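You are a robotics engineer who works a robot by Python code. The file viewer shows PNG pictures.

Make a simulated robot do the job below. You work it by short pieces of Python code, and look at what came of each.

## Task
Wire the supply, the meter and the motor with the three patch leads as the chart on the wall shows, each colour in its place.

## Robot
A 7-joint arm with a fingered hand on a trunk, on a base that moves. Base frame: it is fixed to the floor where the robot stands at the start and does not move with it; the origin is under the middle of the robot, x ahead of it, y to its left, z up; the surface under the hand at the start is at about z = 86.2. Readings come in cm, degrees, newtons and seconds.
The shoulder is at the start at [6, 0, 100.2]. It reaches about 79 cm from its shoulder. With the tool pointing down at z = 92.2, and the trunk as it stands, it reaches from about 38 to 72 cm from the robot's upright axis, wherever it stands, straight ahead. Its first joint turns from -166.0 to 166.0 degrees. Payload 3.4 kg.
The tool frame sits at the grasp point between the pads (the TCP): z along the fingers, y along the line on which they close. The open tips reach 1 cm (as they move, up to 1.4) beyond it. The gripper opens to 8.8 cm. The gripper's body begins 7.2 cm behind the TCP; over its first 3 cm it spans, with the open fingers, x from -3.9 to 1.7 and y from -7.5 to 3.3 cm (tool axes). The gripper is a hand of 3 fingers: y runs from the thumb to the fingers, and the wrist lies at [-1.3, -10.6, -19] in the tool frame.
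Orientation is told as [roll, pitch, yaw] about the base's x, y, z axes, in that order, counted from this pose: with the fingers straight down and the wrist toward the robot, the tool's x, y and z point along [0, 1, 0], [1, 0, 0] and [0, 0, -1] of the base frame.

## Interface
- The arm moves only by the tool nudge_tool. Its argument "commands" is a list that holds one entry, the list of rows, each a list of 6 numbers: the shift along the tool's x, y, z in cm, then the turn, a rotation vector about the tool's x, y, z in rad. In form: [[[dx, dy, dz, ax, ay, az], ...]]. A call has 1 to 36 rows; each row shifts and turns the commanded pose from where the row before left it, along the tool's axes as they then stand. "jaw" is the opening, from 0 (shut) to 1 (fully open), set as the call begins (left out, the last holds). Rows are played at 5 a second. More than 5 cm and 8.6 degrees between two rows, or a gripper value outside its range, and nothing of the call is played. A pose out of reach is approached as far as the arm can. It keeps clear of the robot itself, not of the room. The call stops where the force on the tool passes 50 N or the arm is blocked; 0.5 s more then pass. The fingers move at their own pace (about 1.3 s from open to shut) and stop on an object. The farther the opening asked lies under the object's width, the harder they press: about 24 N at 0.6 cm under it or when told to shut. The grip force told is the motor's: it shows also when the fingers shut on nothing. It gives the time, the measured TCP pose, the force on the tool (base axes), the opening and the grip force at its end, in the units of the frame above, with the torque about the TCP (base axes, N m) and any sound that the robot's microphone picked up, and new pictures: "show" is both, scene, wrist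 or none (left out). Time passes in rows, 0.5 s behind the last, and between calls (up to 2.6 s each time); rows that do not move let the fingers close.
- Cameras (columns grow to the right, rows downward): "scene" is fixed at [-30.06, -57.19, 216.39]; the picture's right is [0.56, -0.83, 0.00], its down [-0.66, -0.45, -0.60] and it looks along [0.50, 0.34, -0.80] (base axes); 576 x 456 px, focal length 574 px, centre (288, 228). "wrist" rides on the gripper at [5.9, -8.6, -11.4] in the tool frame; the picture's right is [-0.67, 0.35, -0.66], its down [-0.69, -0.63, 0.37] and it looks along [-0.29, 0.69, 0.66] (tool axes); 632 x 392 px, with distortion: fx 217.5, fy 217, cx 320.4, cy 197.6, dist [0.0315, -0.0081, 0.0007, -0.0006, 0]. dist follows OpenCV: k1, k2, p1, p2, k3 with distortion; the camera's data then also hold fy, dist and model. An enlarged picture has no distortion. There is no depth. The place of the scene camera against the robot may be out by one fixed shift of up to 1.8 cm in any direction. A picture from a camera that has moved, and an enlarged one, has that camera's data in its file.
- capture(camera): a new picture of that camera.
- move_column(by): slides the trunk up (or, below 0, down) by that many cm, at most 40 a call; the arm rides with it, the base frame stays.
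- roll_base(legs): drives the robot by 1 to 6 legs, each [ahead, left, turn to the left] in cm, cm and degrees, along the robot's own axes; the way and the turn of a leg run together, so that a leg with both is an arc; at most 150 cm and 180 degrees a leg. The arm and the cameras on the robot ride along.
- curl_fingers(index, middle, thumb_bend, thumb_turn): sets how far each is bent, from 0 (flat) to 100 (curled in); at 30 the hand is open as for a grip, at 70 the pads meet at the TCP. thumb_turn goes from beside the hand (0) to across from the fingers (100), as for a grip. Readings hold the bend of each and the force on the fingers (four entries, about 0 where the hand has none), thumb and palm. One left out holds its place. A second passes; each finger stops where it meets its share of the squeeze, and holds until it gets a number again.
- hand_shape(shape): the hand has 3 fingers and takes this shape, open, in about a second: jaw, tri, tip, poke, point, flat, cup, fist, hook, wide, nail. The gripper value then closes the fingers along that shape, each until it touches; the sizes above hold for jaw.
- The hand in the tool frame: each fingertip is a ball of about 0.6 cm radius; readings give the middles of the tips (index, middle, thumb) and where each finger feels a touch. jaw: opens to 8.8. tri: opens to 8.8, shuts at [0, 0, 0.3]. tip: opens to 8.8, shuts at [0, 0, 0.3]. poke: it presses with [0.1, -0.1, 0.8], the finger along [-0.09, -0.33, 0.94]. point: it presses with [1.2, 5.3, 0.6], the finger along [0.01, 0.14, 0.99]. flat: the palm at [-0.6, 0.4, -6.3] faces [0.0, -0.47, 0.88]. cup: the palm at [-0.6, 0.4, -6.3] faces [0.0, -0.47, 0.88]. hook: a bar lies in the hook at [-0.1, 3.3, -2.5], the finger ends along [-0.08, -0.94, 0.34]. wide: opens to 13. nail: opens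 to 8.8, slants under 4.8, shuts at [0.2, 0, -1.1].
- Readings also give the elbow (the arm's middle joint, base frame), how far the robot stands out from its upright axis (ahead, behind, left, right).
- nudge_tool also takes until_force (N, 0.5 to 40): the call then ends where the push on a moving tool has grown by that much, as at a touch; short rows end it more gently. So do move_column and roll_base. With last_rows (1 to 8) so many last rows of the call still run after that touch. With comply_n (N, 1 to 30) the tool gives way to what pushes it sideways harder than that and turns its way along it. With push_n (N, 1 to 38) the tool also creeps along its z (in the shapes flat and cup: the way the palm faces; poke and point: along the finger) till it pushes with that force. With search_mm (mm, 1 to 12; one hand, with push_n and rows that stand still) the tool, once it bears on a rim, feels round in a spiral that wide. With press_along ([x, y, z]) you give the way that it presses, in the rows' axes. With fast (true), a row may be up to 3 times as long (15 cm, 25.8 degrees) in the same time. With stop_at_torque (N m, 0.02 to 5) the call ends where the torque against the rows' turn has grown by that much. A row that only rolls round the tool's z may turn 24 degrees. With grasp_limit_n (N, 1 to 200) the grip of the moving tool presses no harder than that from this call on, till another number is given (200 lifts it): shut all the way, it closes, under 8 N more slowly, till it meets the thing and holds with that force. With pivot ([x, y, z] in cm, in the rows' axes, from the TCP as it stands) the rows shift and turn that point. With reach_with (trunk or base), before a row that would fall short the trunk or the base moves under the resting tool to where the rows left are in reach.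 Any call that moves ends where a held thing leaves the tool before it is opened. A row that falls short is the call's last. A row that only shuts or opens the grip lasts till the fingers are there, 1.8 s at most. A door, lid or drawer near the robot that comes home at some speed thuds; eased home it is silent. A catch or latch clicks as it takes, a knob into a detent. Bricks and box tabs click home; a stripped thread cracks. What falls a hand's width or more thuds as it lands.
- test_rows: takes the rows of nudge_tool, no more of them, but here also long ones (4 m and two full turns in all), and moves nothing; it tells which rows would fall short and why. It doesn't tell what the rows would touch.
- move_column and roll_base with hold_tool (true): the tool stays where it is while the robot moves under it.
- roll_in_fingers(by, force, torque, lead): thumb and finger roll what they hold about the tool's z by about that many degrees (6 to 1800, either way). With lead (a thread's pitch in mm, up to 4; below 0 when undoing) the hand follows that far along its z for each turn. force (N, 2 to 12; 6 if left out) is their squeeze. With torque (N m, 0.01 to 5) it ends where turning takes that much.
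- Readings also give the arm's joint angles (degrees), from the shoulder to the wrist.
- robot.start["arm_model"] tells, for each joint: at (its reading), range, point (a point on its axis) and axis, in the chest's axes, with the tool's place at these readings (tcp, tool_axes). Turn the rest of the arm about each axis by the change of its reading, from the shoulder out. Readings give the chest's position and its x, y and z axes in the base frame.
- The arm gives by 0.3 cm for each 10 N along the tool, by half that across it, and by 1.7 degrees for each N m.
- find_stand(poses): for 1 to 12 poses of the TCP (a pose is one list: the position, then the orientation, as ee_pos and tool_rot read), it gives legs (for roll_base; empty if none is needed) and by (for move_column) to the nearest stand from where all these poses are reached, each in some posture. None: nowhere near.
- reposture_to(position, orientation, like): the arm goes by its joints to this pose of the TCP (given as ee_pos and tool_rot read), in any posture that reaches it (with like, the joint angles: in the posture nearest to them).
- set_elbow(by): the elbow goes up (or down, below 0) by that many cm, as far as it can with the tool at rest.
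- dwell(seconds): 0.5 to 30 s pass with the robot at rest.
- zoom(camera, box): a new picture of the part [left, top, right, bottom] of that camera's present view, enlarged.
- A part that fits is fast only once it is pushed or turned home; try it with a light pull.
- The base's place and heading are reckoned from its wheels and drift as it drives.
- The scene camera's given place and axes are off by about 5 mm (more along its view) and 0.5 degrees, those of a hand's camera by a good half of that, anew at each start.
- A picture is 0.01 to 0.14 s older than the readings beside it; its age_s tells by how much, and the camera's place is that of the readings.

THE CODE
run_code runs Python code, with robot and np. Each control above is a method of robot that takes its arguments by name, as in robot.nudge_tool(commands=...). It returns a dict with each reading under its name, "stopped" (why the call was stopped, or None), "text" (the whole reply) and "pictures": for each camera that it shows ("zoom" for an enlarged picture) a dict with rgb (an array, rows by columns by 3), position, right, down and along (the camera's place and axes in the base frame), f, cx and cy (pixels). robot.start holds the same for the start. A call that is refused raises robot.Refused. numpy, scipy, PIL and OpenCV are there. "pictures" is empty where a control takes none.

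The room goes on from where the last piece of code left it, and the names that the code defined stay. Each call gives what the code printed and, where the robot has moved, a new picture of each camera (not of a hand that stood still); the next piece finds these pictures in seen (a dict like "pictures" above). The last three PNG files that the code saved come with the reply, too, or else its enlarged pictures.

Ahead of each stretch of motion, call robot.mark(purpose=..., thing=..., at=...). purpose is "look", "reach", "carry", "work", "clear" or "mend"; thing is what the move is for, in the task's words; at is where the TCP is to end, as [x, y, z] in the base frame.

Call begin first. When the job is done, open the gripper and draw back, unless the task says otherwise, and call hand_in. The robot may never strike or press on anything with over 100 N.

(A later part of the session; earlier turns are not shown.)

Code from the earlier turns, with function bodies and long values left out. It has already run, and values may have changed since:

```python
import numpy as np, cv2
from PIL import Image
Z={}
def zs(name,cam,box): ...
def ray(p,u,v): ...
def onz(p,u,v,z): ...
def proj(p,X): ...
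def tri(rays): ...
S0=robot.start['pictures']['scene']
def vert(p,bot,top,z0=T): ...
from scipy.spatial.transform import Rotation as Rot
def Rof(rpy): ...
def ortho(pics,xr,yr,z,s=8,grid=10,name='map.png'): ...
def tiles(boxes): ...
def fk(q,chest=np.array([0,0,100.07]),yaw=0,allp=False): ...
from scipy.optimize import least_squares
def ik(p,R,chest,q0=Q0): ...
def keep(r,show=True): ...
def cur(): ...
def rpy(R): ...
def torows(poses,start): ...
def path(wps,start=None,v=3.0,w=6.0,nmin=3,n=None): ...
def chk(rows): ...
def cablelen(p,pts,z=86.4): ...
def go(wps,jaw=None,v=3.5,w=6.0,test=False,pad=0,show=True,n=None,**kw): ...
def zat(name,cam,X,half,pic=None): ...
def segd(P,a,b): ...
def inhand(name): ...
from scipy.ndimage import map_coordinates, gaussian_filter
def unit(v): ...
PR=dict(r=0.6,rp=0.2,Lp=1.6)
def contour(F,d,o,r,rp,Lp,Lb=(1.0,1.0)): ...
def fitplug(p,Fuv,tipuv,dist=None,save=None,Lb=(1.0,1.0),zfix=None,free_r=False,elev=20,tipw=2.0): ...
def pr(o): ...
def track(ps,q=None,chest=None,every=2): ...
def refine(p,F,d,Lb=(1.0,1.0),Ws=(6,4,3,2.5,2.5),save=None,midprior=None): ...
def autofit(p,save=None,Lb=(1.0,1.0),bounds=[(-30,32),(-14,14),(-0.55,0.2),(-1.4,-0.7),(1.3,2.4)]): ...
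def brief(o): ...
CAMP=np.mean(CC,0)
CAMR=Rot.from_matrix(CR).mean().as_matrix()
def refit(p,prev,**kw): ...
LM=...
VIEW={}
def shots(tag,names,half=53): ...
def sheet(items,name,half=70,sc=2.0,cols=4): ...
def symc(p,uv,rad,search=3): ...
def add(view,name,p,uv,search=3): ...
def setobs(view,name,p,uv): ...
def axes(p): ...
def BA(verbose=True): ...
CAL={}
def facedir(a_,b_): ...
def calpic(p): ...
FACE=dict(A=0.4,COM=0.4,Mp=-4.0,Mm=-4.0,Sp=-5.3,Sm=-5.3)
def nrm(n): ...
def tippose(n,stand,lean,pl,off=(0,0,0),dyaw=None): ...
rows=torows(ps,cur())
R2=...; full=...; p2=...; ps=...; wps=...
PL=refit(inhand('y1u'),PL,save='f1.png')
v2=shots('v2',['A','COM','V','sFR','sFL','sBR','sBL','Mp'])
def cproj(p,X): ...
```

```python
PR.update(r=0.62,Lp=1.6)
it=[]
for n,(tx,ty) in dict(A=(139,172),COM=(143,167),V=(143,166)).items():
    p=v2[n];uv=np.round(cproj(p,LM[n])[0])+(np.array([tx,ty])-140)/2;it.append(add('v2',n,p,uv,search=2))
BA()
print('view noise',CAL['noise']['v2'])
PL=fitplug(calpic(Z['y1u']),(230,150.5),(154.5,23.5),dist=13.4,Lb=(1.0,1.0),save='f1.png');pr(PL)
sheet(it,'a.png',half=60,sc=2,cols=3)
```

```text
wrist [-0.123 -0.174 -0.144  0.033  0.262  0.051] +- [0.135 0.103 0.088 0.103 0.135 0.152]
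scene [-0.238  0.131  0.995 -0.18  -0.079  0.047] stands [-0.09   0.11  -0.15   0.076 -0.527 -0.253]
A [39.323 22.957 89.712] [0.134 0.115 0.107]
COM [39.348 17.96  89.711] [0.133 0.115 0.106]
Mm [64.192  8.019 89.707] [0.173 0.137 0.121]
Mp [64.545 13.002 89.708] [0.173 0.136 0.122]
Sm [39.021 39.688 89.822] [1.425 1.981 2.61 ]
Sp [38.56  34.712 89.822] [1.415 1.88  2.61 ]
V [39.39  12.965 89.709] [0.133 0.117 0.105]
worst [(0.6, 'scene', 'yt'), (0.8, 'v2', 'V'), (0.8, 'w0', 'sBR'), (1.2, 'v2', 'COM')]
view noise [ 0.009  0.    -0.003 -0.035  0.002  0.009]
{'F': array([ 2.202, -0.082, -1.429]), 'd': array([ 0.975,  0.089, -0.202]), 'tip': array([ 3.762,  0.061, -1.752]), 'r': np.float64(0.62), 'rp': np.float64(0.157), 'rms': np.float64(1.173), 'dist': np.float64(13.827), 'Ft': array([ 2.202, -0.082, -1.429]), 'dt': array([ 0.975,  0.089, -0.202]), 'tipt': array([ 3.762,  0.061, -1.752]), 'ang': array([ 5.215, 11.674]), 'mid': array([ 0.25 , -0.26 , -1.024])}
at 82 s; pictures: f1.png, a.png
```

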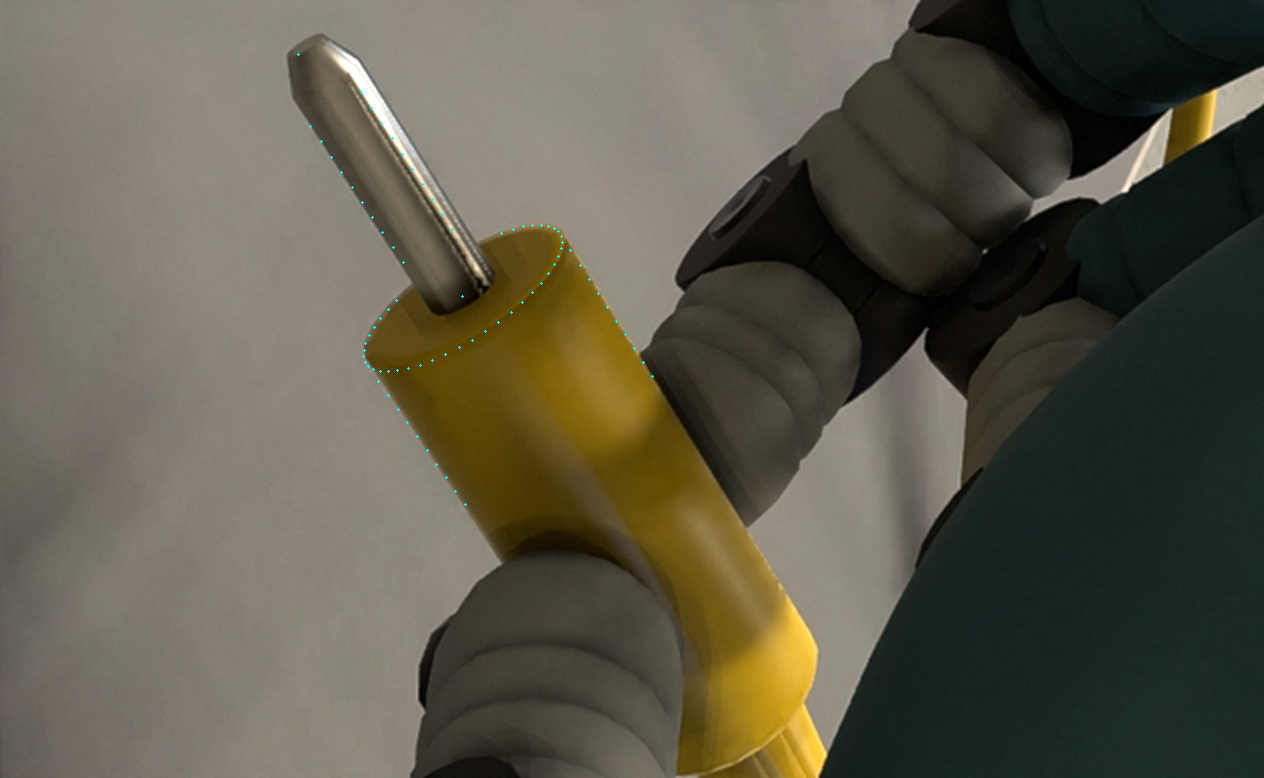

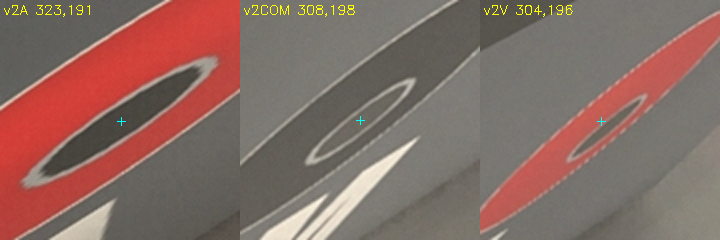

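```python
def fit2(p,Fuv,tipuv,Lb=(1.0,1.0),save=None,midw=1.0,dist=13.7,usepin=False,mid0=None):
    p=calpic(p) if p['rgb'].shape[1]==632 else p
    o=np.array(p['position']);im=np.stack([gaussian_filter(np.sqrt(p['rgb'][...,c].astype(float)+4),0.8) for c in range(3)],-1)
    _,dF=ray(p,*Fuv);_,dT=ray(p,*tipuv);F=o+dF*dist
    b_=dT@(F-o);d0=unit(o+dT*(b_-np.sqrt(max(b_*b_-(dist**2-PR['Lp']**2),0)))-F)
    e1=unit(np.cross(d0,dF));e2=np.cross(d0,e1);un=lambda x:(x[:3],unit(d0+x[3]*e1+x[4]*e2));x=np.r_[F,0,0]
    for W in (8,6,4,3,2.5,2.5):
        F,d=un(x);Pm,Tn,K,front=contour(F,d,o,PR['r'],PR['rp'],PR['Lp'],Lb)
        uv=proj(p,Pm);t=proj(p,Pm+0.01*Tn)-uv;t/=np.linalg.norm(t,axis=1)[:,None];nn=np.c_[-t[:,1],t[:,0]]
        ss=np.arange(-W,W+.01,0.2);Q=uv[:,None]+ss[None,:,None]*nn[:,None]
        prof=np.stack([map_coordinates(im[...,c],[Q[...,1],Q[...,0]],order=1,mode='nearest') for c in range(3)],-1)
        g=np.linalg.norm(np.gradient(prof,axis=1),axis=2)*np.exp(-0.5*(ss/(1.3*W))**2)
        k=g.argmax(1);E=uv+ss[k][:,None]*nn;gm=g.max(1);wt=np.clip(gm/0.035,0,1)*((k>0)&(k<len(ss)-1))
        wt[K==0]*=0.6
        if not usepin: wt[K==3]=0
        def res(x):
            F,d=un(x);e=((proj(p,contour(F,d,o,PR['r'],PR['rp'],PR['Lp'],Lb)[0])-E)*nn).sum(1)*wt
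            e=np.sign(e)*np.sqrt(2*0.5*(np.sqrt(0.25+e*e)-0.5))/0.7
            rr=[e,(proj(p,F+PR['Lp']*d)[0]-tipuv)/0.7]
            if mid0 is not None: rr.append((F-d*(F[0]-mid0[0])/d[0]-mid0)[1:]/0.06*midw)
            return np.concatenate(rr)
        s_=least_squares(res,x);x=s_.x
    F,d=un(x)
    if save:
        Pm=contour(F,d,o,PR['r'],PR['rp'],PR['Lp'],Lb)[0];g_=min(3.5,130/max(np.percentile(p['rgb'],70),1));I=cv2.resize(np.clip(p['rgb']*g_,0,255).astype(np.uint8),None,fx=2,fy=2,interpolation=cv2.INTER_CUBIC)
        for u,v in np.r_[proj(p,Pm),proj(p,F+PR['Lp']*d),proj(p,F)]: cv2.circle(I,(int(round(2*u+.5)),int(round(2*v+.5))),1,(0,255,255),-1)
        Image.fromarray(I[:,100:1000]).save(save)
    out=dict(Ft=F,dt=d,tipt=F+PR['Lp']*d,score=np.sqrt(np.mean(s_.fun**2)),tipuv=np.array(tipuv,float),Fuv=proj(p,F)[0])
    out['ang']=np.degrees([np.arctan2(d[1],d[0]),np.arcsin(-d[2])]);out['mid']=F-d*(F[0]-0.25)/d[0]
    return out
PL=fit2(Z['y1u'],(231,149),(153.3,23.2));brief(PL)
MID=np.array([0.3,-0.2,-1.08])
PL=fit2(Z['y1u'],(231,149),(153.3,23.2),mid0=MID);brief(PL)
def viewpose(v):
    cp,cR=CAL['cams'][v];Rt=cR@CAL['R'].T;return cp-Rt@CAL['p'],Rt
CMD=[viewpose('v2')];print(CMD[0][0],rpy(CMD[0][1]))
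def moveto(ps,**kw):
    r=keep(robot.nudge_tool(commands=[torows(ps,CMD[0])+[[0]*6]*kw.pop('pad',0)],**kw))
    CMD[0]=cur() if r['stopped'] else ps[-1]
    print('believed',CMD[0][0],rpy(CMD[0][1]));return r
p3,R3=tippose('COM',2.2,-8,PL);print(p3,rpy(R3))
robot.mark(purpose='carry',thing='yellow lead, first plug',at=[float(x) for x in p3])
r=moveto(path([(p3,R3)],start=CMD[0],v=1.2))
inhand('y1v')
def big(n,name='a.png',box=(50,0,400,260),sc=3):
    I=Z[n]['rgb'][box[1]:box[3],box[0]:box[2]];g_=min(3.5,130/max(np.percentile(I,70),1))
    Image.fromarray(cv2.resize(np.clip(I*g_,0,255).astype(np.uint8),None,fx=sc,fy=sc,interpolation=cv2.INTER_CUBIC)).save(name)
big('y1v')
```

```text
ang(yaw,up) [ 7.1 12.1] mid [ 0.25 -0.27 -0.98] Ft [ 2.19 -0.03 -1.4 ] tipt [ 3.74  0.16 -1.74] score 0.56
ang(yaw,up) [ 7.1 12.1] mid [ 0.25 -0.28 -0.99] Ft [ 2.19 -0.04 -1.4 ] tipt [ 3.74  0.15 -1.74] score 0.6
[30.334 17.765 88.971] [ -7.069  -0.11  -90.276]
[33.211 17.585 88.511] [ -8.      0.    -82.534]
{'t': 84.7, 'stopped': None, 'ee_pos': [33.26, 17.58, 88.6], 'tool_rot': [-7.9, 0.0, -82.8], 'force': [0.7, 0.4, -0.9], 'wrist_torque': [0.0, -0.06, -0.01], 'finger_gap': 0.64, 'grasp_force': 10.2, 'finger forces': [9.7, 0.0, 0.0, 0.1, 9.8, 0.0], 'fingertips': [[0.2, 0.75, -1.1], [-0.74, -0.15, -4.99], [0.36, -1.08, -1.17]], 'joint angles': [71.1, -66.2, 82.7, 127.6, 28.8, 73.8, 70.3], 'elbow': [3.09, 34.87, 111.14], 'robot x, y, heading': [1.42, 11.7, 0.1], 'chest position': [1.43, 11.56, 100.1]}
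['touch: [[0.34, 0.37, -1.03], -, [0.33, -0.84, -1.07]]', "joints allow a turn about the tool's z of: [120.0, 0.0]"]
believed [33.211 17.585 88.511] [ -8.      0.    -82.534]
at 85 s; pictures: scene, wrist, a.png
```

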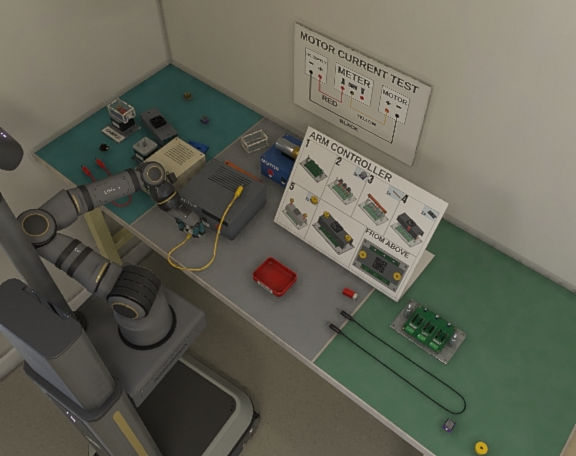

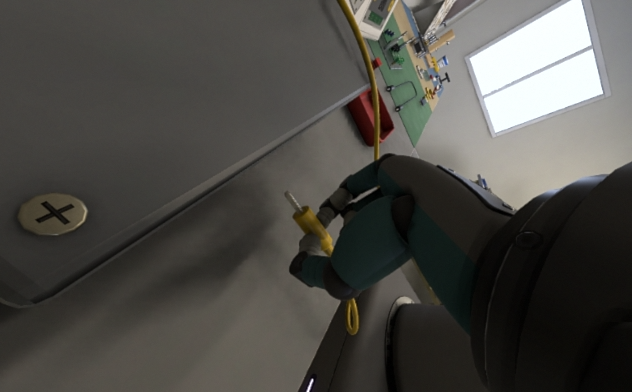

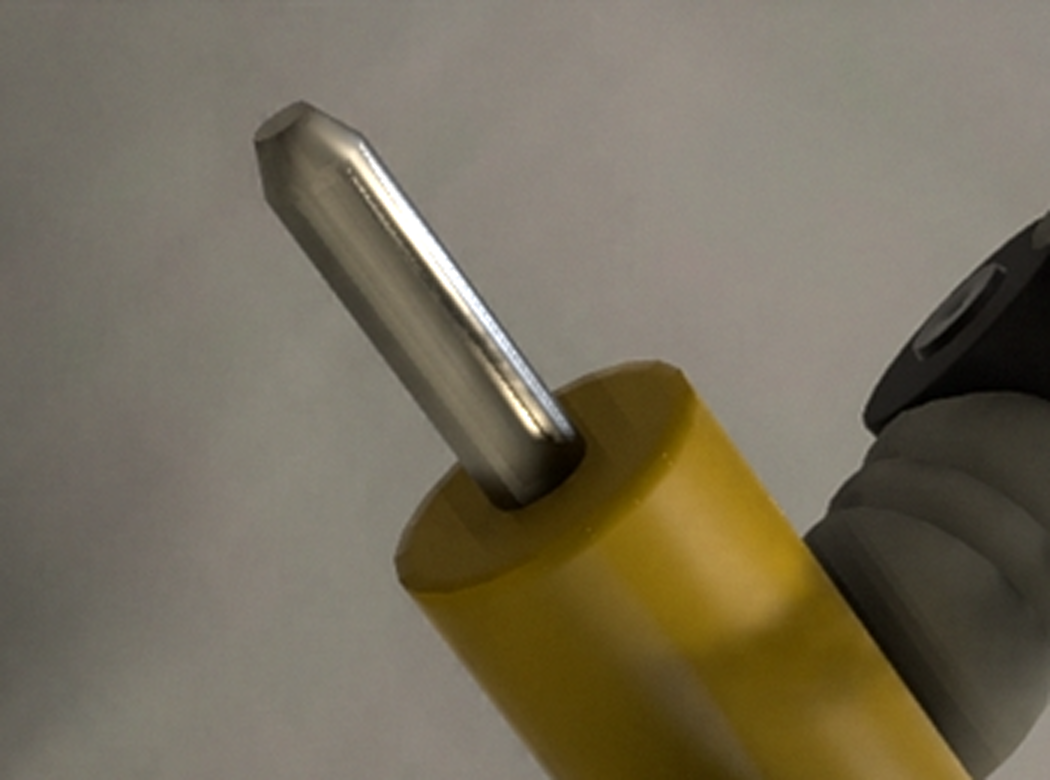

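```python
def pick(x,y,box=(50,0),sc=3): return ((x+.5)/sc-.5+box[0],(y+.5)/sc-.5+box[1])
PL=fit2(Z['y1v'],pick(542,473),pick(281,122),mid0=MID);brief(PL)
pc,Rc=cur();print('tip rel socket (believed)',CMD[0][0]+CMD[0][1]@PL['tipt']-LM['COM'],'(reading)',pc+Rc@PL['tipt']-LM['COM'])
dy=4.0
pa,Ra=tippose('COM',0.5,-8,PL,dyaw=dy)
ps=path([(pa,Ra)],start=CMD[0],v=0.7)+[(pa+s*nrm('COM'),Ra) for s in np.arange(0.12,1.33,0.12)]
robot.mark(purpose='work',thing='yellow plug into meter COM',at=[float(x) for x in tippose('COM',-1.6,-3,PL,dyaw=dy)[0]])
r=moveto(ps,until_force=2.5)
pc,Rc=cur();print('tip rel socket',pc+Rc@PL['tipt']-LM['COM'])
zs('s','scene',[180,195,240,243]);inhand('y1w')
```

```text
ang(yaw,up) [ 2.3 11.8] mid [ 0.25 -0.26 -1.03] Ft [ 2.15 -0.19 -1.43] tipt [ 3.71 -0.12 -1.75] score 0.6
tip rel socket (believed) [-2.265  0.258  0.019] (reading) [-2.215  0.235  0.115]
{'t': 88.7, 'stopped': "stopped in row 16: the force on the tool changed by as much as was asked; the commanded pose now lies on the row's line, as far along as the tool got", 'ee_pos': [36.01, 17.54, 88.37], 'tool_rot': [-8.1, 0.2, -85.5], 'force': [-0.2, 0.4, -0.8], 'wrist_torque': [0.0, 0.02, -0.03], 'finger_gap': 0.66, 'grasp_force': 10.1, 'finger forces': [9.9, 0.1, 0.0, 0.1, 9.5, 0.0], 'fingertips': [[0.2, 0.75, -1.1], [-0.74, -0.15, -4.99], [0.36, -1.08, -1.17]], 'joint angles': [79.5, -65.9, 86.0, 120.9, 29.2, 75.0, 71.6], 'elbow': [6.48, 35.59, 110.85], 'robot x, y, heading': [1.42, 11.7, 0.1], 'chest position': [1.44, 11.56, 100.1]}
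['touch: [[0.2, 0.43, -1.09], -, [0.27, -0.8, -1.15]]', "joints allow a turn about the tool's z of: [120.0, -20.0]", "stopped in row 16: the force on the tool changed by as much as was asked; the commanded pose now lies on the row's line, as far along as the tool got"]
believed [36.01 17.54 88.37] [ -8.1   0.2 -85.5]
tip rel socket [ 0.564  0.008 -0.129]
at 89 s; pictures: scene, wrist, 172_zoom.png, 173_zoom.png
```

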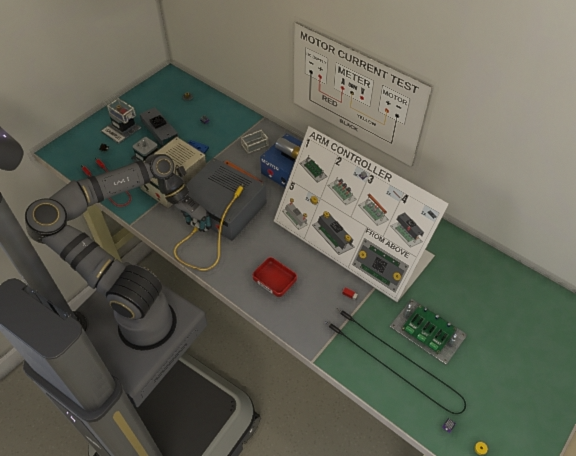

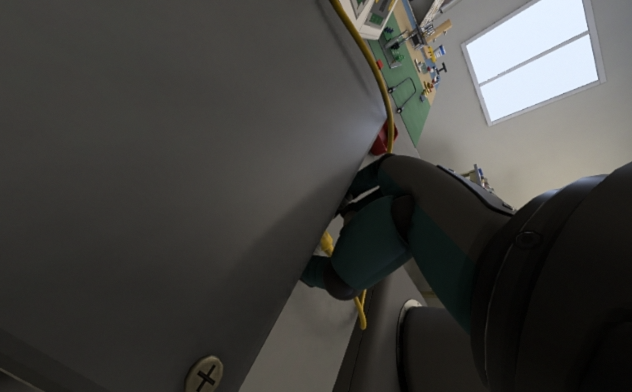

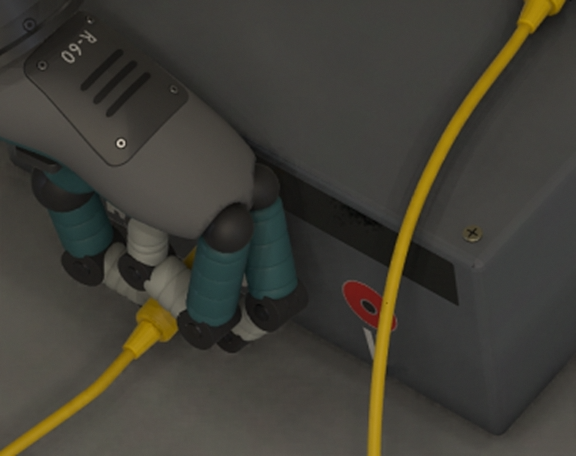

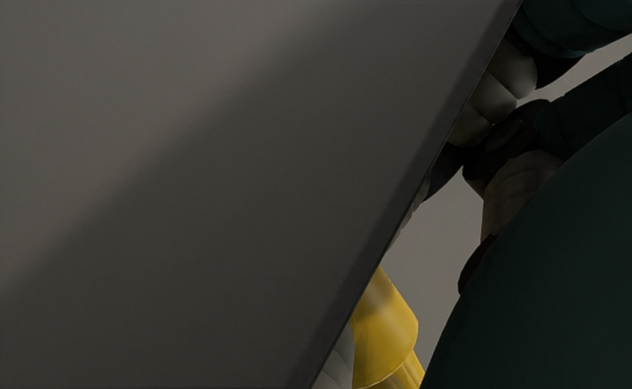

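```python
def midpose(n,stand,lean,pl,dyaw,off=(0,0,0)):
    R=Rof([lean,0,-90+FACE[n]+dyaw]);return LM[n]-stand*nrm(n)+np.array(off)-R@pl['mid'],R
Lm=np.linalg.norm(PL['Ft']-PL['mid']);print(Lm)
pc,Rc=cur();print('mid rel socket',pc+Rc@PL['mid']-LM['COM'])
def lin(a_,b_,n):
    rv_=Rot.from_matrix(a_[1].T@b_[1]).as_rotvec()
    return [(a_[0]+(b_[0]-a_[0])*s,a_[1]@Rot.from_rotvec(rv_*s).as_matrix()) for s in np.arange(1,n+1)/n]
P1=midpose('COM',Lm+0.35,-3,PL,3.5,off=(0,0,-0.05));P2=midpose('COM',Lm-0.45,-2,PL,3.5,off=(0,0,-0.05))
ps=lin(CMD[0],P1,4)+lin(P1,P2,6)
r=moveto(ps,until_force=13,grasp_limit_n=13)
pc,Rc=cur();print('mid rel socket',pc+Rc@PL['mid']-LM['COM'])
zs('s','scene',[180,195,240,243]);inhand('y1w')
```

```text
1.9405191732149991
mid rel socket [-2.967 -0.129 -0.354]
{'t': 91.1, 'stopped': None, 'ee_pos': [37.11, 17.6, 88.85], 'tool_rot': [-2.2, -0.3, -86.6], 'force': [-11.6, 0.0, -2.7], 'wrist_torque': [-0.01, -0.12, -0.04], 'finger_gap': 0.59, 'grasp_force': 12.6, 'finger forces': [11.4, 0.1, 0.0, 0.1, 10.8, 0.0], 'fingertips': [[0.28, 0.89, -0.97], [-0.74, -0.15, -4.99], [-0.03, -1.08, -1.17]], 'joint angles': [78.4, -67.2, 84.7, 121.7, 31.2, 71.9, 74.6], 'elbow': [5.81, 35.63, 110.46], 'robot x, y, heading': [1.41, 11.7, 0.1], 'chest position': [1.24, 11.56, 100.17]}
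['touch: [[0.28, 0.53, -1.04], -, [-0.06, -0.67, -1.06]]', "joints allow a turn about the tool's z of: [120.0, -20.0]"]
believed [37.59  17.666 88.639] [ -2.    0.  -86.1]
mid rel socket [-1.965 -0.074  0.158]
at 91 s; pictures: scene, wrist, 176_zoom.png, 177_zoom.png
```

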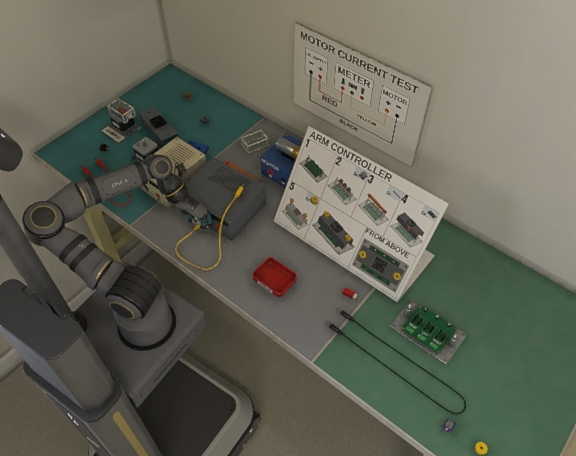

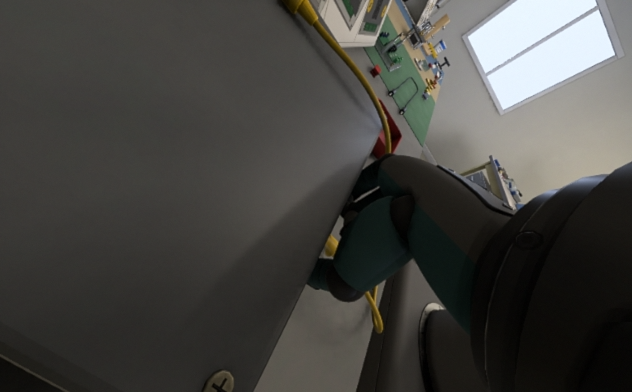

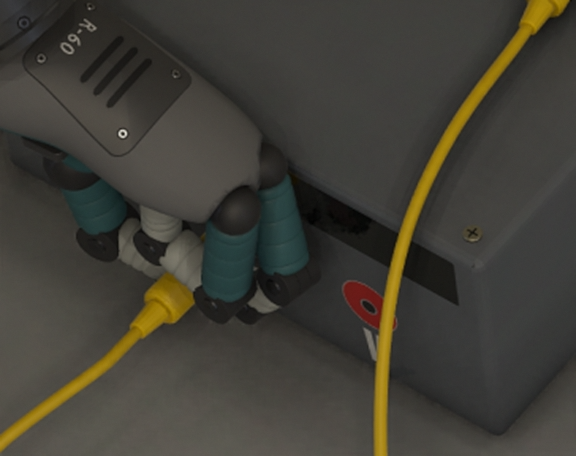

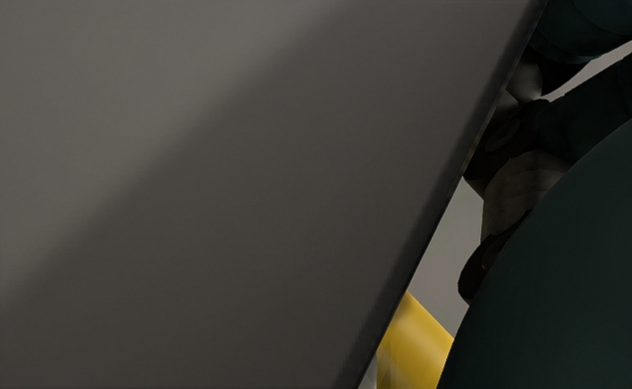

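```python
def calscene(p):
    q=dict(p);cp,cR=CAL['scene'];q.update(position=cp,right=cR[:,0],down=cR[:,1],along=cR[:,2]);return q
def depthview(n,name='a.png',sc=2.5,gaps=(0,)):
    u,v=proj(S0,LM[n]-2*nrm(n))[0];z=zs('dv','scene',[int(u)-24,int(v)-19,int(u)+24,int(v)+19]);q=calscene(z)
    I=cv2.resize(np.clip(z['rgb'][78:378,118:458]*2.0,0,255).astype(np.uint8),None,fx=sc,fy=sc,interpolation=cv2.INTER_CUBIC)
    e1=np.array([0,0,1.]);e2=np.cross(nrm(n),e1)
    for g_ in gaps:
        for s,r_ in ((0,0.62),(2.95,0.62),(4.08,0.28)):
            for a_ in np.radians(np.arange(0,360,20)):
                u,v=proj(q,LM[n]-(s+g_)*nrm(n)+r_*(np.cos(a_)*e1+np.sin(a_)*e2))[0]
                cv2.circle(I,(int((u-118+.5)*sc),int((v-78+.5)*sc)),1,(0,255,255),-1)
    Image.fromarray(I).save(name);a_=proj(q,np.array([LM[n],LM[n]-nrm(n)]));print('px per cm along the axis',(a_[1]-a_[0])*sc)
depthview('COM')
```

```text
px per cm along the axis [-66.975  69.865]
at 91 s; pictures: a.png
```

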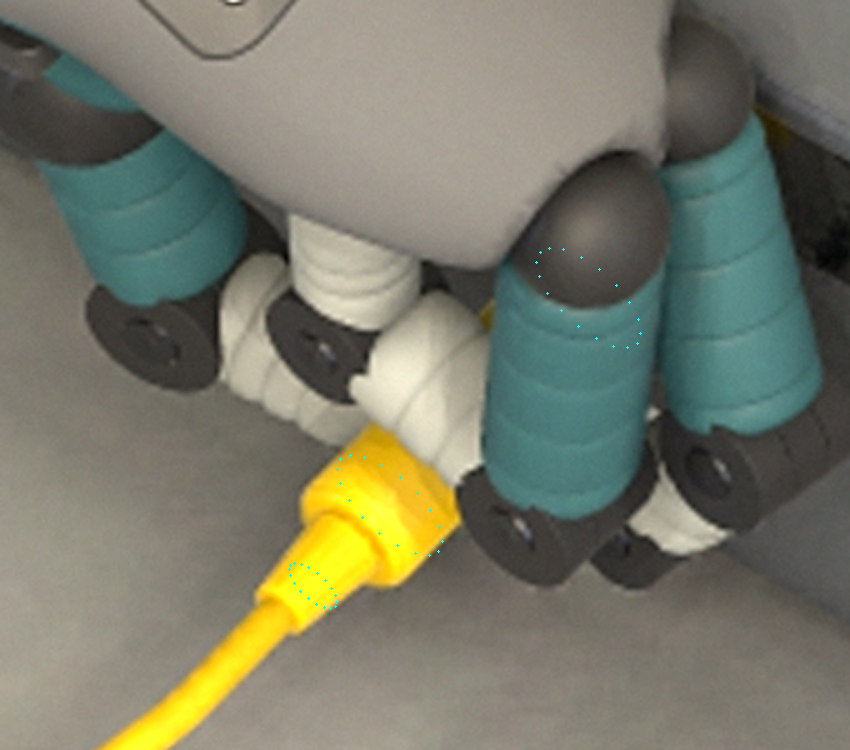

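```python
P3=midpose('COM',Lm-1.05,3,PL,3.5,off=(0,0,-0.15))
r=moveto(lin(CMD[0],P3,6),until_force=8,grasp_limit_n=15)
pc,Rc=cur();print('mid rel socket',pc+Rc@PL['mid']-LM['COM'])
depthview('COM')
```

```text
{'t': 92.7, 'stopped': None, 'ee_pos': [37.94, 17.56, 88.66], 'tool_rot': [3.0, 0.0, -86.6], 'force': [-6.2, -1.0, -0.1], 'wrist_torque': [-0.03, -0.09, 0.0], 'finger_gap': 0.65, 'grasp_force': 15.1, 'finger forces': [12.4, 0.0, 0.1, 0.0, 11.9, 0.1], 'fingertips': [[0.28, 0.89, -0.97], [-0.74, -0.15, -4.99], [0.17, -1.03, -1.21]], 'joint angles': [76.4, -68.2, 83.7, 123.9, 33.2, 68.1, 76.5], 'elbow': [5.25, 35.69, 110.13], 'robot x, y, heading': [1.42, 11.71, 0.1], 'chest position': [1.27, 11.56, 100.17]}
['touch: [[0.26, 0.39, -1.07], -, [0.22, -0.76, -1.03]]', "joints allow a turn about the tool's z of: [120.0, -20.0]", 'heard: snap']
believed [38.28  17.677 88.518] [  3.    0.  -86.1]
mid rel socket [-1.228 -0.125 -0.008]
px per cm along the axis [-66.975  69.865]
at 93 s; pictures: scene, wrist, a.png
```

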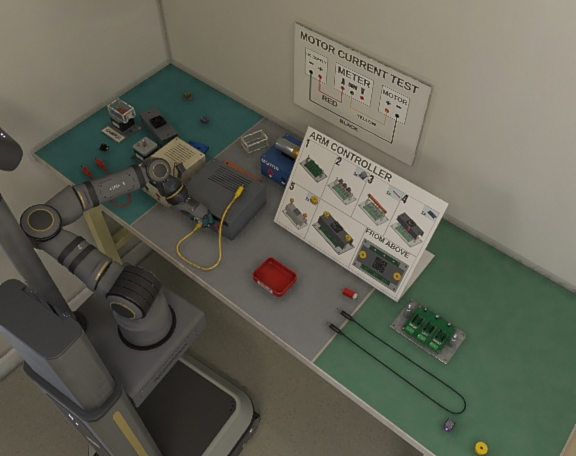

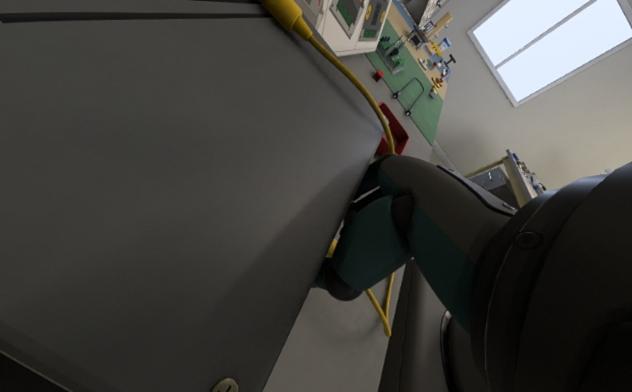

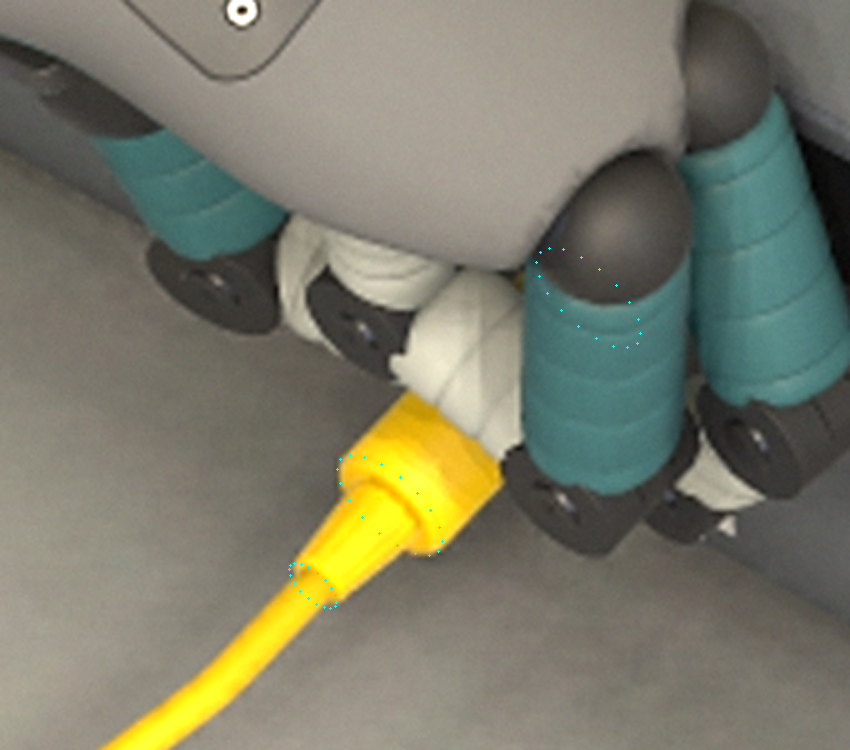

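```python
robot.mark(purpose='work',thing='yellow plug in meter COM (light pull check)',at=[37.6,17.6,88.6])
P4=(CMD[0][0]-0.6*nrm('COM'),CMD[0][1])
r=moveto(lin(CMD[0],P4,4),until_force=9.5,pad=2)
depthview('COM')
z=zs('y2s','scene',[215,170,263,208])
Image.fromarray(z['rgb']).save('b.png')
```

```text
{'t': 94.1, 'stopped': None, 'ee_pos': [37.95, 17.59, 88.71], 'tool_rot': [3.0, -0.1, -86.5], 'force': [2.6, 0.7, 0.5], 'wrist_torque': [-0.03, 0.03, 0.02], 'finger_gap': 0.65, 'grasp_force': 14.5, 'finger forces': [12.1, 0.0, 0.0, 0.0, 12.3, 0.0], 'fingertips': [[0.28, 0.89, -0.97], [-0.74, -0.15, -4.99], [0.34, -1.14, -1.19]], 'joint angles': [75.5, -68.2, 83.4, 124.6, 33.1, 68.0, 76.6], 'elbow': [4.64, 35.51, 109.9], 'robot x, y, heading': [1.43, 11.7, 0.1], 'chest position': [1.38, 11.6, 100.13]}
['mean force: [2.73, 0.34, 0.57]', 'touch: [[0.4, 0.41, -0.99], -, [0.26, -0.75, -1.01]]', "joints allow a turn about the tool's z of: [120.0, -10.0]"]
believed [37.68  17.673 88.518] [  3.    0.  -86.1]
px per cm along the axis [-66.975  69.865]
at 94 s; pictures: scene, wrist, a.png, b.png
```

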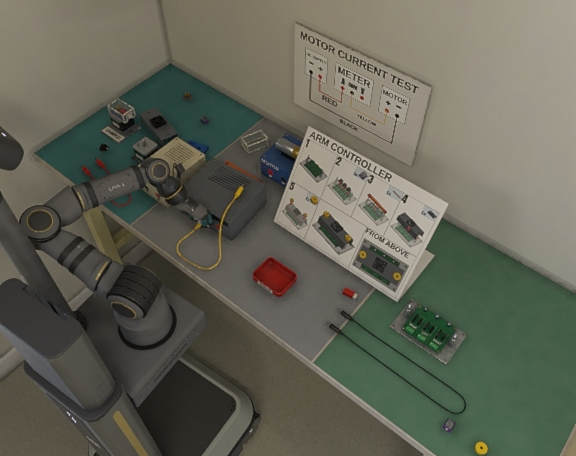

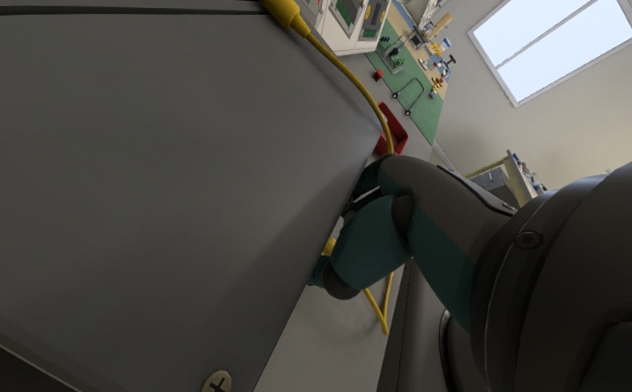

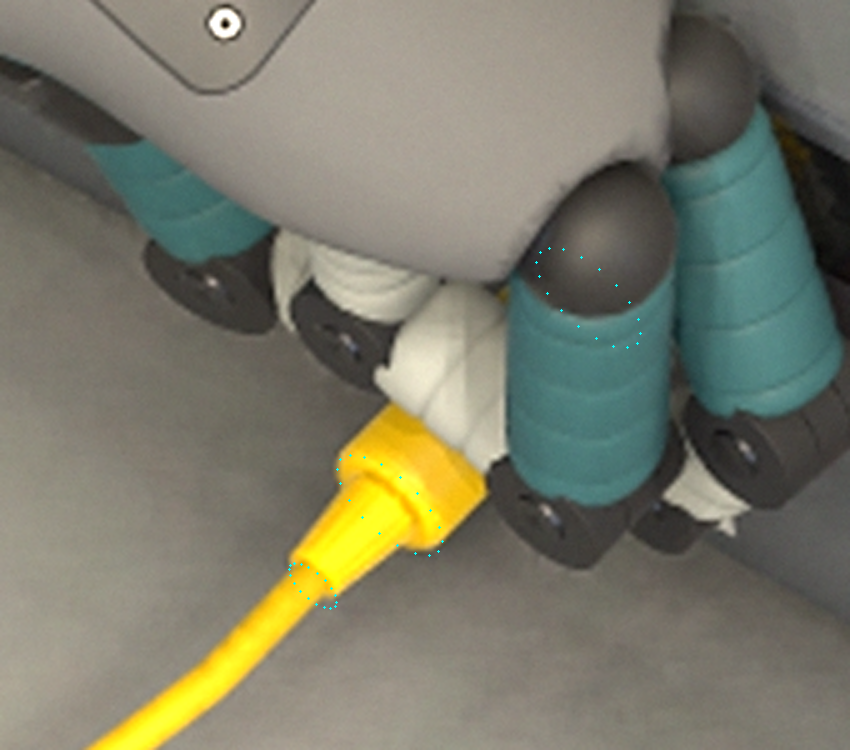

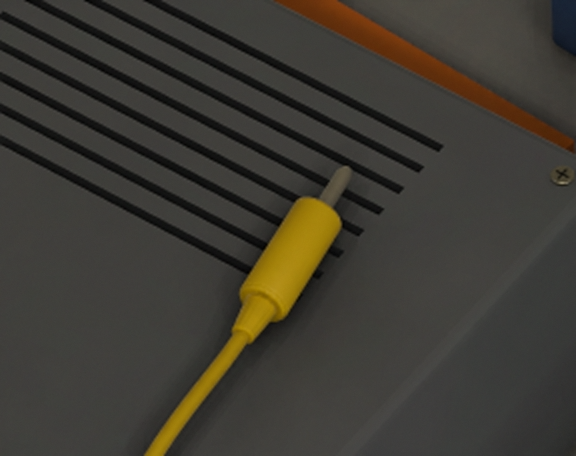

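```python
def lying(q,tipuv,Buv,zc,Fuv=None):
    tip=onz(q,*tipuv,zc);B=onz(q,*Buv,zc);d=unit(tip-B);F=tip-1.6*d
    if Fuv is not None: F=(F+onz(q,*Fuv,zc))/2
    yaw=-np.degrees(np.arctan2(d[0],d[1]));print('F',F,'yaw',round(yaw,1),'len',np.linalg.norm(tip-B).round(2));return F,d,yaw
F,d,yaw=lying(calscene(Z['y2s']),(346,169),(242,336),95.3,(320,212))
LEAN=4
def gpose(F,d,yaw,zc,lean=4,back=1.95,up=0.0):
    R=Rof([lean,0,yaw]);return F-back*d+np.array([0,0,zc-F[2]+up])-R@np.array([0.22,-0.1,-1.13]),R
pg,Rg=gpose(F,d,yaw,95.3,up=3.0);print(pg)
pc,Rc=CMD[0]
wps=[(pc+[-0.5,0,4],Rc),([38.8,17,97.3],[4,0,-84]),([43,14.8,99],[4,0,yaw]),(pg,Rg)]
ps=path(wps,start=CMD[0],v=2.5)
ps=[CMD[0]]*2+ps
print(robot.test_rows(commands=[torows(ps,CMD[0])])['text'])
robot.mark(purpose='clear',thing='yellow plug in meter COM',at=[float(x) for x in pc])
r=keep(robot.nudge_tool(commands=[[[0]*6]],jaw=0.29),False);print(r['finger_gap'],r['force'])
robot.mark(purpose='reach',thing='yellow lead, second plug',at=[float(x) for x in pg])
r=moveto(ps[2:])
zat('y2a','wrist',F-0.3*d,60)
v3=shots('v3',['Mp','Mm','sBR','sFR','sBL','sFL'])
sheet([(n,p,cproj(p,LM[n])[0]) for n,p in v3.items()],'a.png')
Image.fromarray(Z['y2a']['rgb']).save('b.png')
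```

```text
F [50.963 13.176 95.3  ] yaw -78.7 len 5.59
[48.932 12.67  97.157]
every row is in reach
fingertips at the last pose, as now bent (base frame): [[49.3, 11.8, 98.3], [47.9, 12.6, 102.1], [49.0, 13.7, 98.5]]
['mean force: [1.22, 0.05, 0.23]', "joints allow a turn about the tool's z of: [120.0, -10.0]"]
2.53 [0.2, -0.6, -0.1]
{'t': 98.4, 'stopped': None, 'ee_pos': [48.92, 12.69, 97.28], 'tool_rot': [3.9, 0.0, -79.0], 'force': [0.1, -0.1, 0.7], 'wrist_torque': [-0.01, 0.0, -0.02], 'finger_gap': 2.53, 'grasp_force': 0.1, 'finger forces': [0.0, 0.0, 0.0, 0.0, 0.1, 0.0], 'fingertips': [[0.24, 1.88, -0.97], [-0.73, -0.34, -4.04], [0.17, -1.9, -1.13]], 'joint angles': [100.3, -56.4, 83.6, 101.2, 25.5, 66.6, 63.7], 'elbow': [14.8, 31.59, 114.69], 'robot x, y, heading': [1.42, 11.7, 0.1], 'chest position': [1.36, 11.58, 100.17]}
["joints allow a turn about the tool's z of: [80.0, -260.0]"]
believed [48.932 12.67  97.157] [  4.      0.    -78.743]
at 98 s; pictures: scene, wrist, a.png, b.png
```

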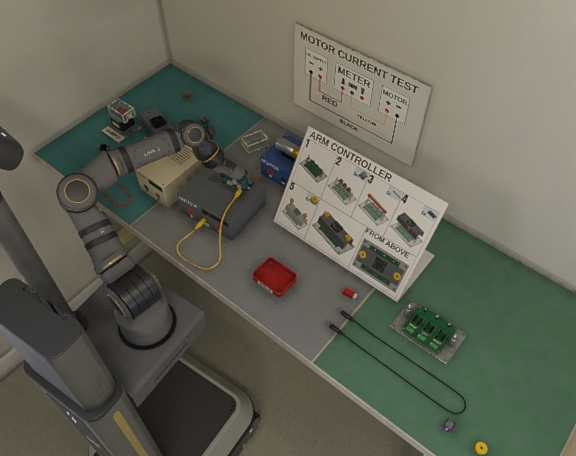

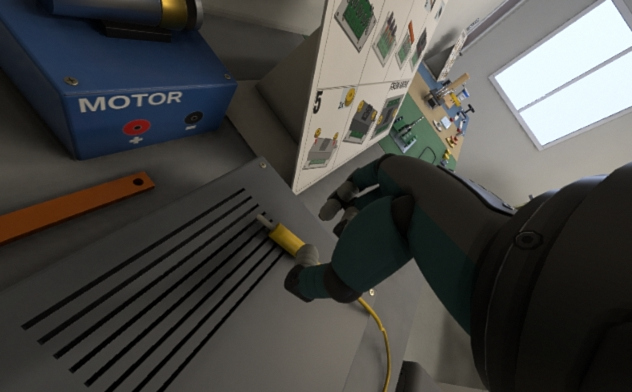

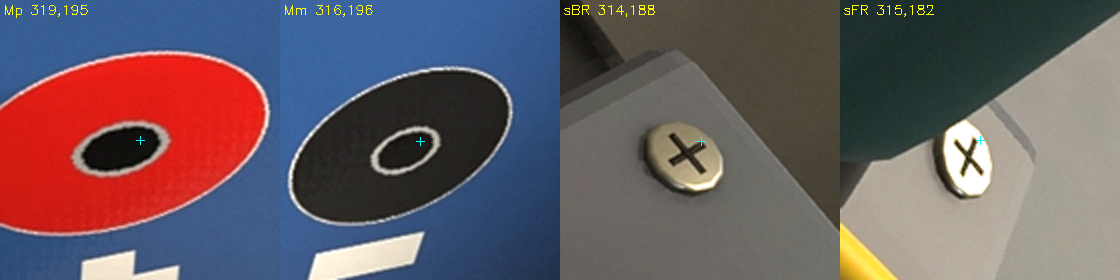

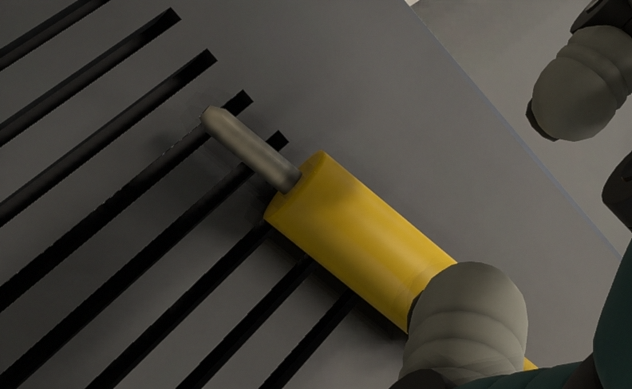

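```python
def addtiles(tag,picks,search=2,raw=()):
    it=[]
    for n,(tx,ty) in picks.items():
        p=VIEW[tag][n];uv=np.round(cproj(p,LM[n])[0])+(np.array([tx,ty])-140)/2
        if n in raw or n[0]=='s': setobs(tag,n,p,uv);it.append((tag+n,p,uv))
        else: it.append(add(tag,n,p,uv,search=search))
    return it
it=addtiles('v3',dict(Mp=(121,149),Mm=(125,150),sBR=(127,153),sFR=(128,156)))
BA();print(CAL['noise']['v3'],facedir('Mp','Mm'))
def calw(p,view=None):
    if view: cp,cR=CAL['cams'][view]
    else:
        Rt=axes(p)@CAMR.T;pt=(p['position']-Rt@CAMP+p['tcp'][0])/2;cp,cR=pt+Rt@CAL['p'],Rt@CAL['R']
    q=dict(p);q.update(position=cp,right=cR[:,0],down=cR[:,1],along=cR[:,2]);return q
CMD[0]=viewpose('v3');print(CMD[0][0],rpy(CMD[0][1]))
zc=LM['sBR'][2]-0.07+0.61
F2,d2,yaw2=lying(calw(Z['y2a'],'v3'),(206,112),(294,186),zc,(294,186))
print(tri([ray(calw(Z['y2a'],'v3'),206,112),ray(calscene(Z['y2s']),346,169)]))
sheet(it,'a.png',half=50,sc=2)
```

```text
wrist [-0.17  -0.172 -0.133  0.041  0.231 -0.041] +- [0.13  0.102 0.088 0.1   0.106 0.133]
scene [-0.262  0.13   1.051 -0.209 -0.086  0.091] stands [-0.092  0.174 -0.186  0.098 -0.499 -0.232]
A [39.278 22.979 89.682] [0.124 0.112 0.096]
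COM [39.311 17.982 89.681] [0.124 0.111 0.095]
Mm [64.207  8.079 89.638] [0.153 0.125 0.102]
Mp [64.562 13.064 89.638] [0.153 0.122 0.102]
Sm [38.958 39.704 89.801] [1.423 1.981 2.611]
Sp [38.502 34.728 89.801] [1.413 1.879 2.611]
V [39.362 12.988 89.679] [0.125 0.112 0.095]
worst [(0.5, 'w0', 'sFR'), (0.8, 'v2', 'V'), (0.8, 'w0', 'sBR'), (1.3, 'v2', 'COM')]
[-0.009 -0.053  0.022 -0.037  0.017  0.038] (np.float64(-4.074963970367951), np.float64(4.998021082985514))
[48.867 12.646 97.283] [  3.959   0.155 -78.8  ]
F [50.821 13.217 95.278] yaw -79.9 len 1.6
(array([52.404, 13.505, 95.299]), [0.01, 0.01])
at 98 s; pictures: a.png
```

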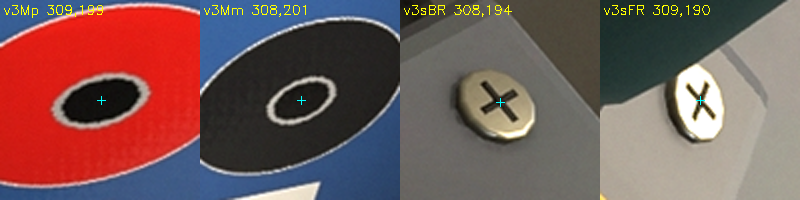

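```python
def grab(F,d,yaw,zc,thing,lean=4,back=1.95):
    pg,Rg=gpose(F,d,yaw,zc,lean,back)
    robot.mark(purpose='reach',thing=thing,at=[float(x) for x in pg])
    ps=path([(pg+[0,0,0.45],Rg)],start=CMD[0],v=1.3)+[(pg+[0,0,z],Rg) for z in np.arange(0.3,-0.31,-0.15)]
    r=moveto(ps,until_force=2.5)
    if abs(r['ee_pos'][2]-pg[2])>0.45: print('unexpected height');return r
    r=keep(robot.nudge_tool(commands=[[[0]*6]*5],jaw=0,grasp_limit_n=5,push_n=3));CMD[0]=cur();return r
yaw=-79.3;d=np.array([np.sin(np.radians(-yaw)),np.cos(np.radians(yaw)),0])
r=grab(F2,d,yaw,95.29,'yellow lead, second plug')
inhand('y2b');big('y2b',box=(0,0,632,389),sc=1.5)
```

```text
{'t': 101.3, 'stopped': "stopped in row 10: the force on the tool changed by as much as was asked; the commanded pose now lies on the row's line, as far along as the tool got", 'ee_pos': [48.88, 12.55, 94.15], 'tool_rot': [4.1, -0.4, -79.5], 'force': [0.5, 0.3, 1.1], 'wrist_torque': [0.02, 0.02, 0.01], 'finger_gap': 2.59, 'grasp_force': 0.1, 'finger forces': [0.8, 0.0, 0.1, 0.1, 0.0, 0.0], 'fingertips': [[0.03, 1.85, -1.01], [-0.73, -0.34, -4.04], [0.07, -1.97, -1.18]], 'joint angles': [100.2, -58.8, 86.8, 104.4, 27.5, 62.7, 65.6], 'elbow': [14.71, 32.71, 113.72], 'robot x, y, heading': [1.42, 11.7, 0.1], 'chest position': [1.37, 11.58, 100.17]}
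['touch: [[0.37, 1.58, -0.41], -, -]', "joints allow a turn about the tool's z of: [110.0, -80.0]", "stopped in row 10: the force on the tool changed by as much as was asked; the commanded pose now lies on the row's line, as far along as the tool got"]
believed [48.88 12.55 94.15] [  4.1  -0.4 -79.5]
{'t': 103.2, 'stopped': None, 'ee_pos': [48.89, 12.59, 94.12], 'tool_rot': [4.1, -0.4, -79.5], 'force': [0.8, -1.1, 3.1], 'wrist_torque': [-0.04, -0.01, 0.05], 'finger_gap': 0.78, 'grasp_force': 5.1, 'finger forces': [7.4, 0.1, 0.1, 0.0, 4.6, 0.1], 'fingertips': [[0.31, 0.76, -1.12], [-0.72, -0.23, -4.6], [0.19, -1.29, -1.17]], 'joint angles': [100.3, -58.9, 87.0, 104.5, 27.5, 62.5, 65.7], 'elbow': [14.71, 32.71, 113.72], 'robot x, y, heading': [1.42, 11.7, 0.1], 'chest position': [1.35, 11.57, 100.17]}
['mean force: [-0.02, -0.79, 2.48]', 'touch: [[0.34, 0.44, -0.75], -, [0.22, -0.81, -1.11]]', "joints allow a turn about the tool's z of: [110.0, -80.0]"]
at 103 s; pictures: scene, wrist, a.png
```

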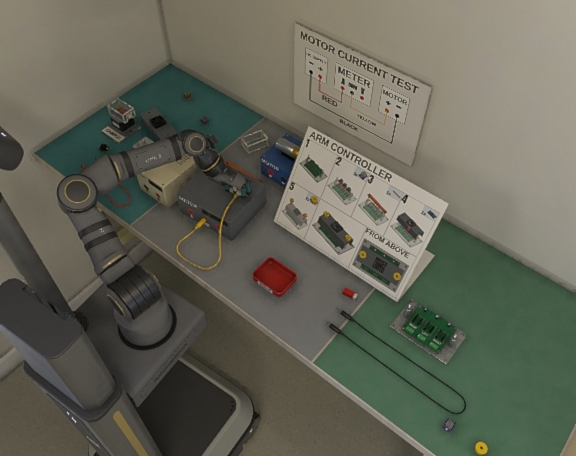

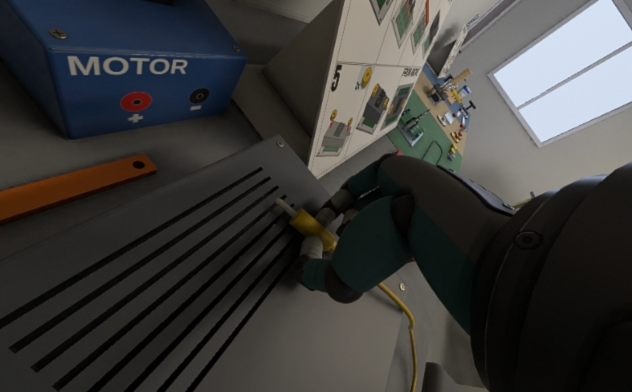

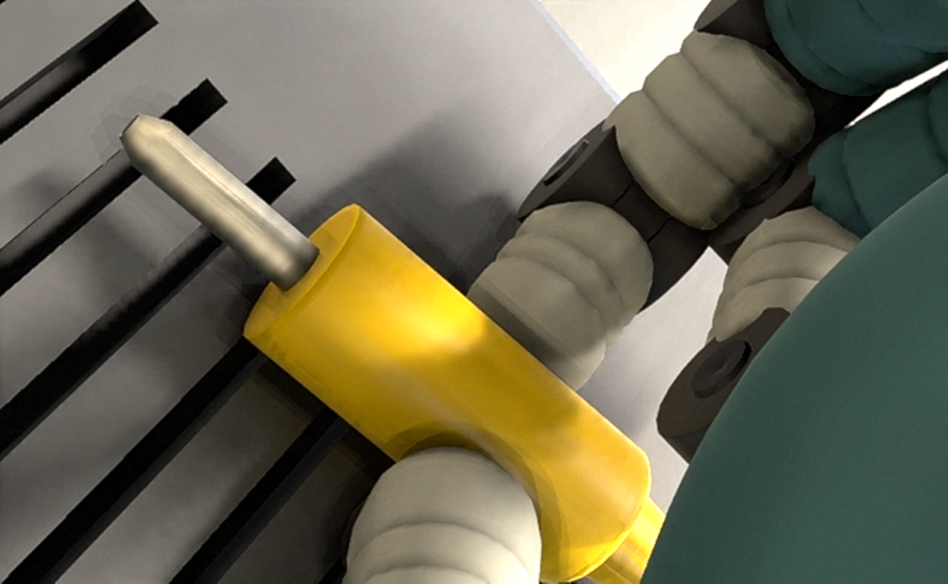

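```python
v4=shots('v4',['Mp','Mm','sBR','sFR'])
PL=fit2(Z['y2b'],pick(303,270,(0,0),1.5),pick(130,127,(0,0),1.5),mid0=MID);brief(PL)
p5,R5=tippose('Mp',1.3,4,PL,dyaw=0);print(p5,rpy(R5))
pc,Rc=CMD[0]
ps=[(pc+[0,0,z],Rc) for z in (0.5,1.3,2.1)]
ps+=path([([53,13.4,97.6],[4,0,-86]),([p5[0]-0.8,p5[1],97],R5),([p5[0]+0.3,p5[1],93.5],R5),(p5,R5)],start=ps[-1],v=1.6)
print(robot.test_rows(commands=[torows(ps+[tippose('Mp',-2.6,4,PL,dyaw=0)],CMD[0])])['text']);print(len(ps))
sheet([(n,p,cproj(p,LM[n])[0]) for n,p in v4.items()],'a.png')
robot.mark(purpose='carry',thing='yellow lead, second plug',at=[float(x) for x in p5])
r=moveto(ps,grasp_limit_n=12,until_force=6)
inhand('y2c');big('y2c','b.png',box=(0,0,400,300),sc=3)
depthview('Mp','c.png',gaps=(2.9,))
```

```text
ang(yaw,up) [-0.6 -4.2] mid [ 0.25 -0.32 -1.14] Ft [ 2.12 -0.34 -1.  ] tipt [ 3.71 -0.36 -0.88] score 0.48
[59.606 13.054 88.499] [  4.   0. -94.]
every row is in reach
fingertips at the last pose, as now bent (base frame): [[63.6, 12.0, 89.4], [62.5, 13.2, 92.9], [63.7, 14.1, 89.5]]
17
{'t': 112.3, 'stopped': None, 'ee_pos': [59.59, 13.08, 88.46], 'tool_rot': [4.1, 0.1, -93.8], 'force': [0.0, -0.3, 2.3], 'wrist_torque': [0.04, 0.02, 0.03], 'finger_gap': 0.0, 'grasp_force': 12.2, 'finger forces': [0.1, 0.0, 0.0, 0.0, 0.0, 0.0], 'fingertips': [[0.47, 0.2, -1.14], [-0.7, -0.17, -4.98], [0.21, -0.7, -1.2]], 'joint angles': [132.2, -72.3, 101.7, 63.2, 32.6, 79.5, 86.1], 'elbow': [26.73, 27.63, 107.2], 'robot x, y, heading': [1.42, 11.7, 0.1], 'chest position': [1.27, 11.51, 99.95]}
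["joints allow a turn about the tool's z of: [30.0, -90.0]"]
believed [59.606 13.054 88.499] [  4.   0. -94.]
px per cm along the axis [-63.066  57.838]
at 112 s; pictures: scene, wrist, a.png, b.png, c.png
```

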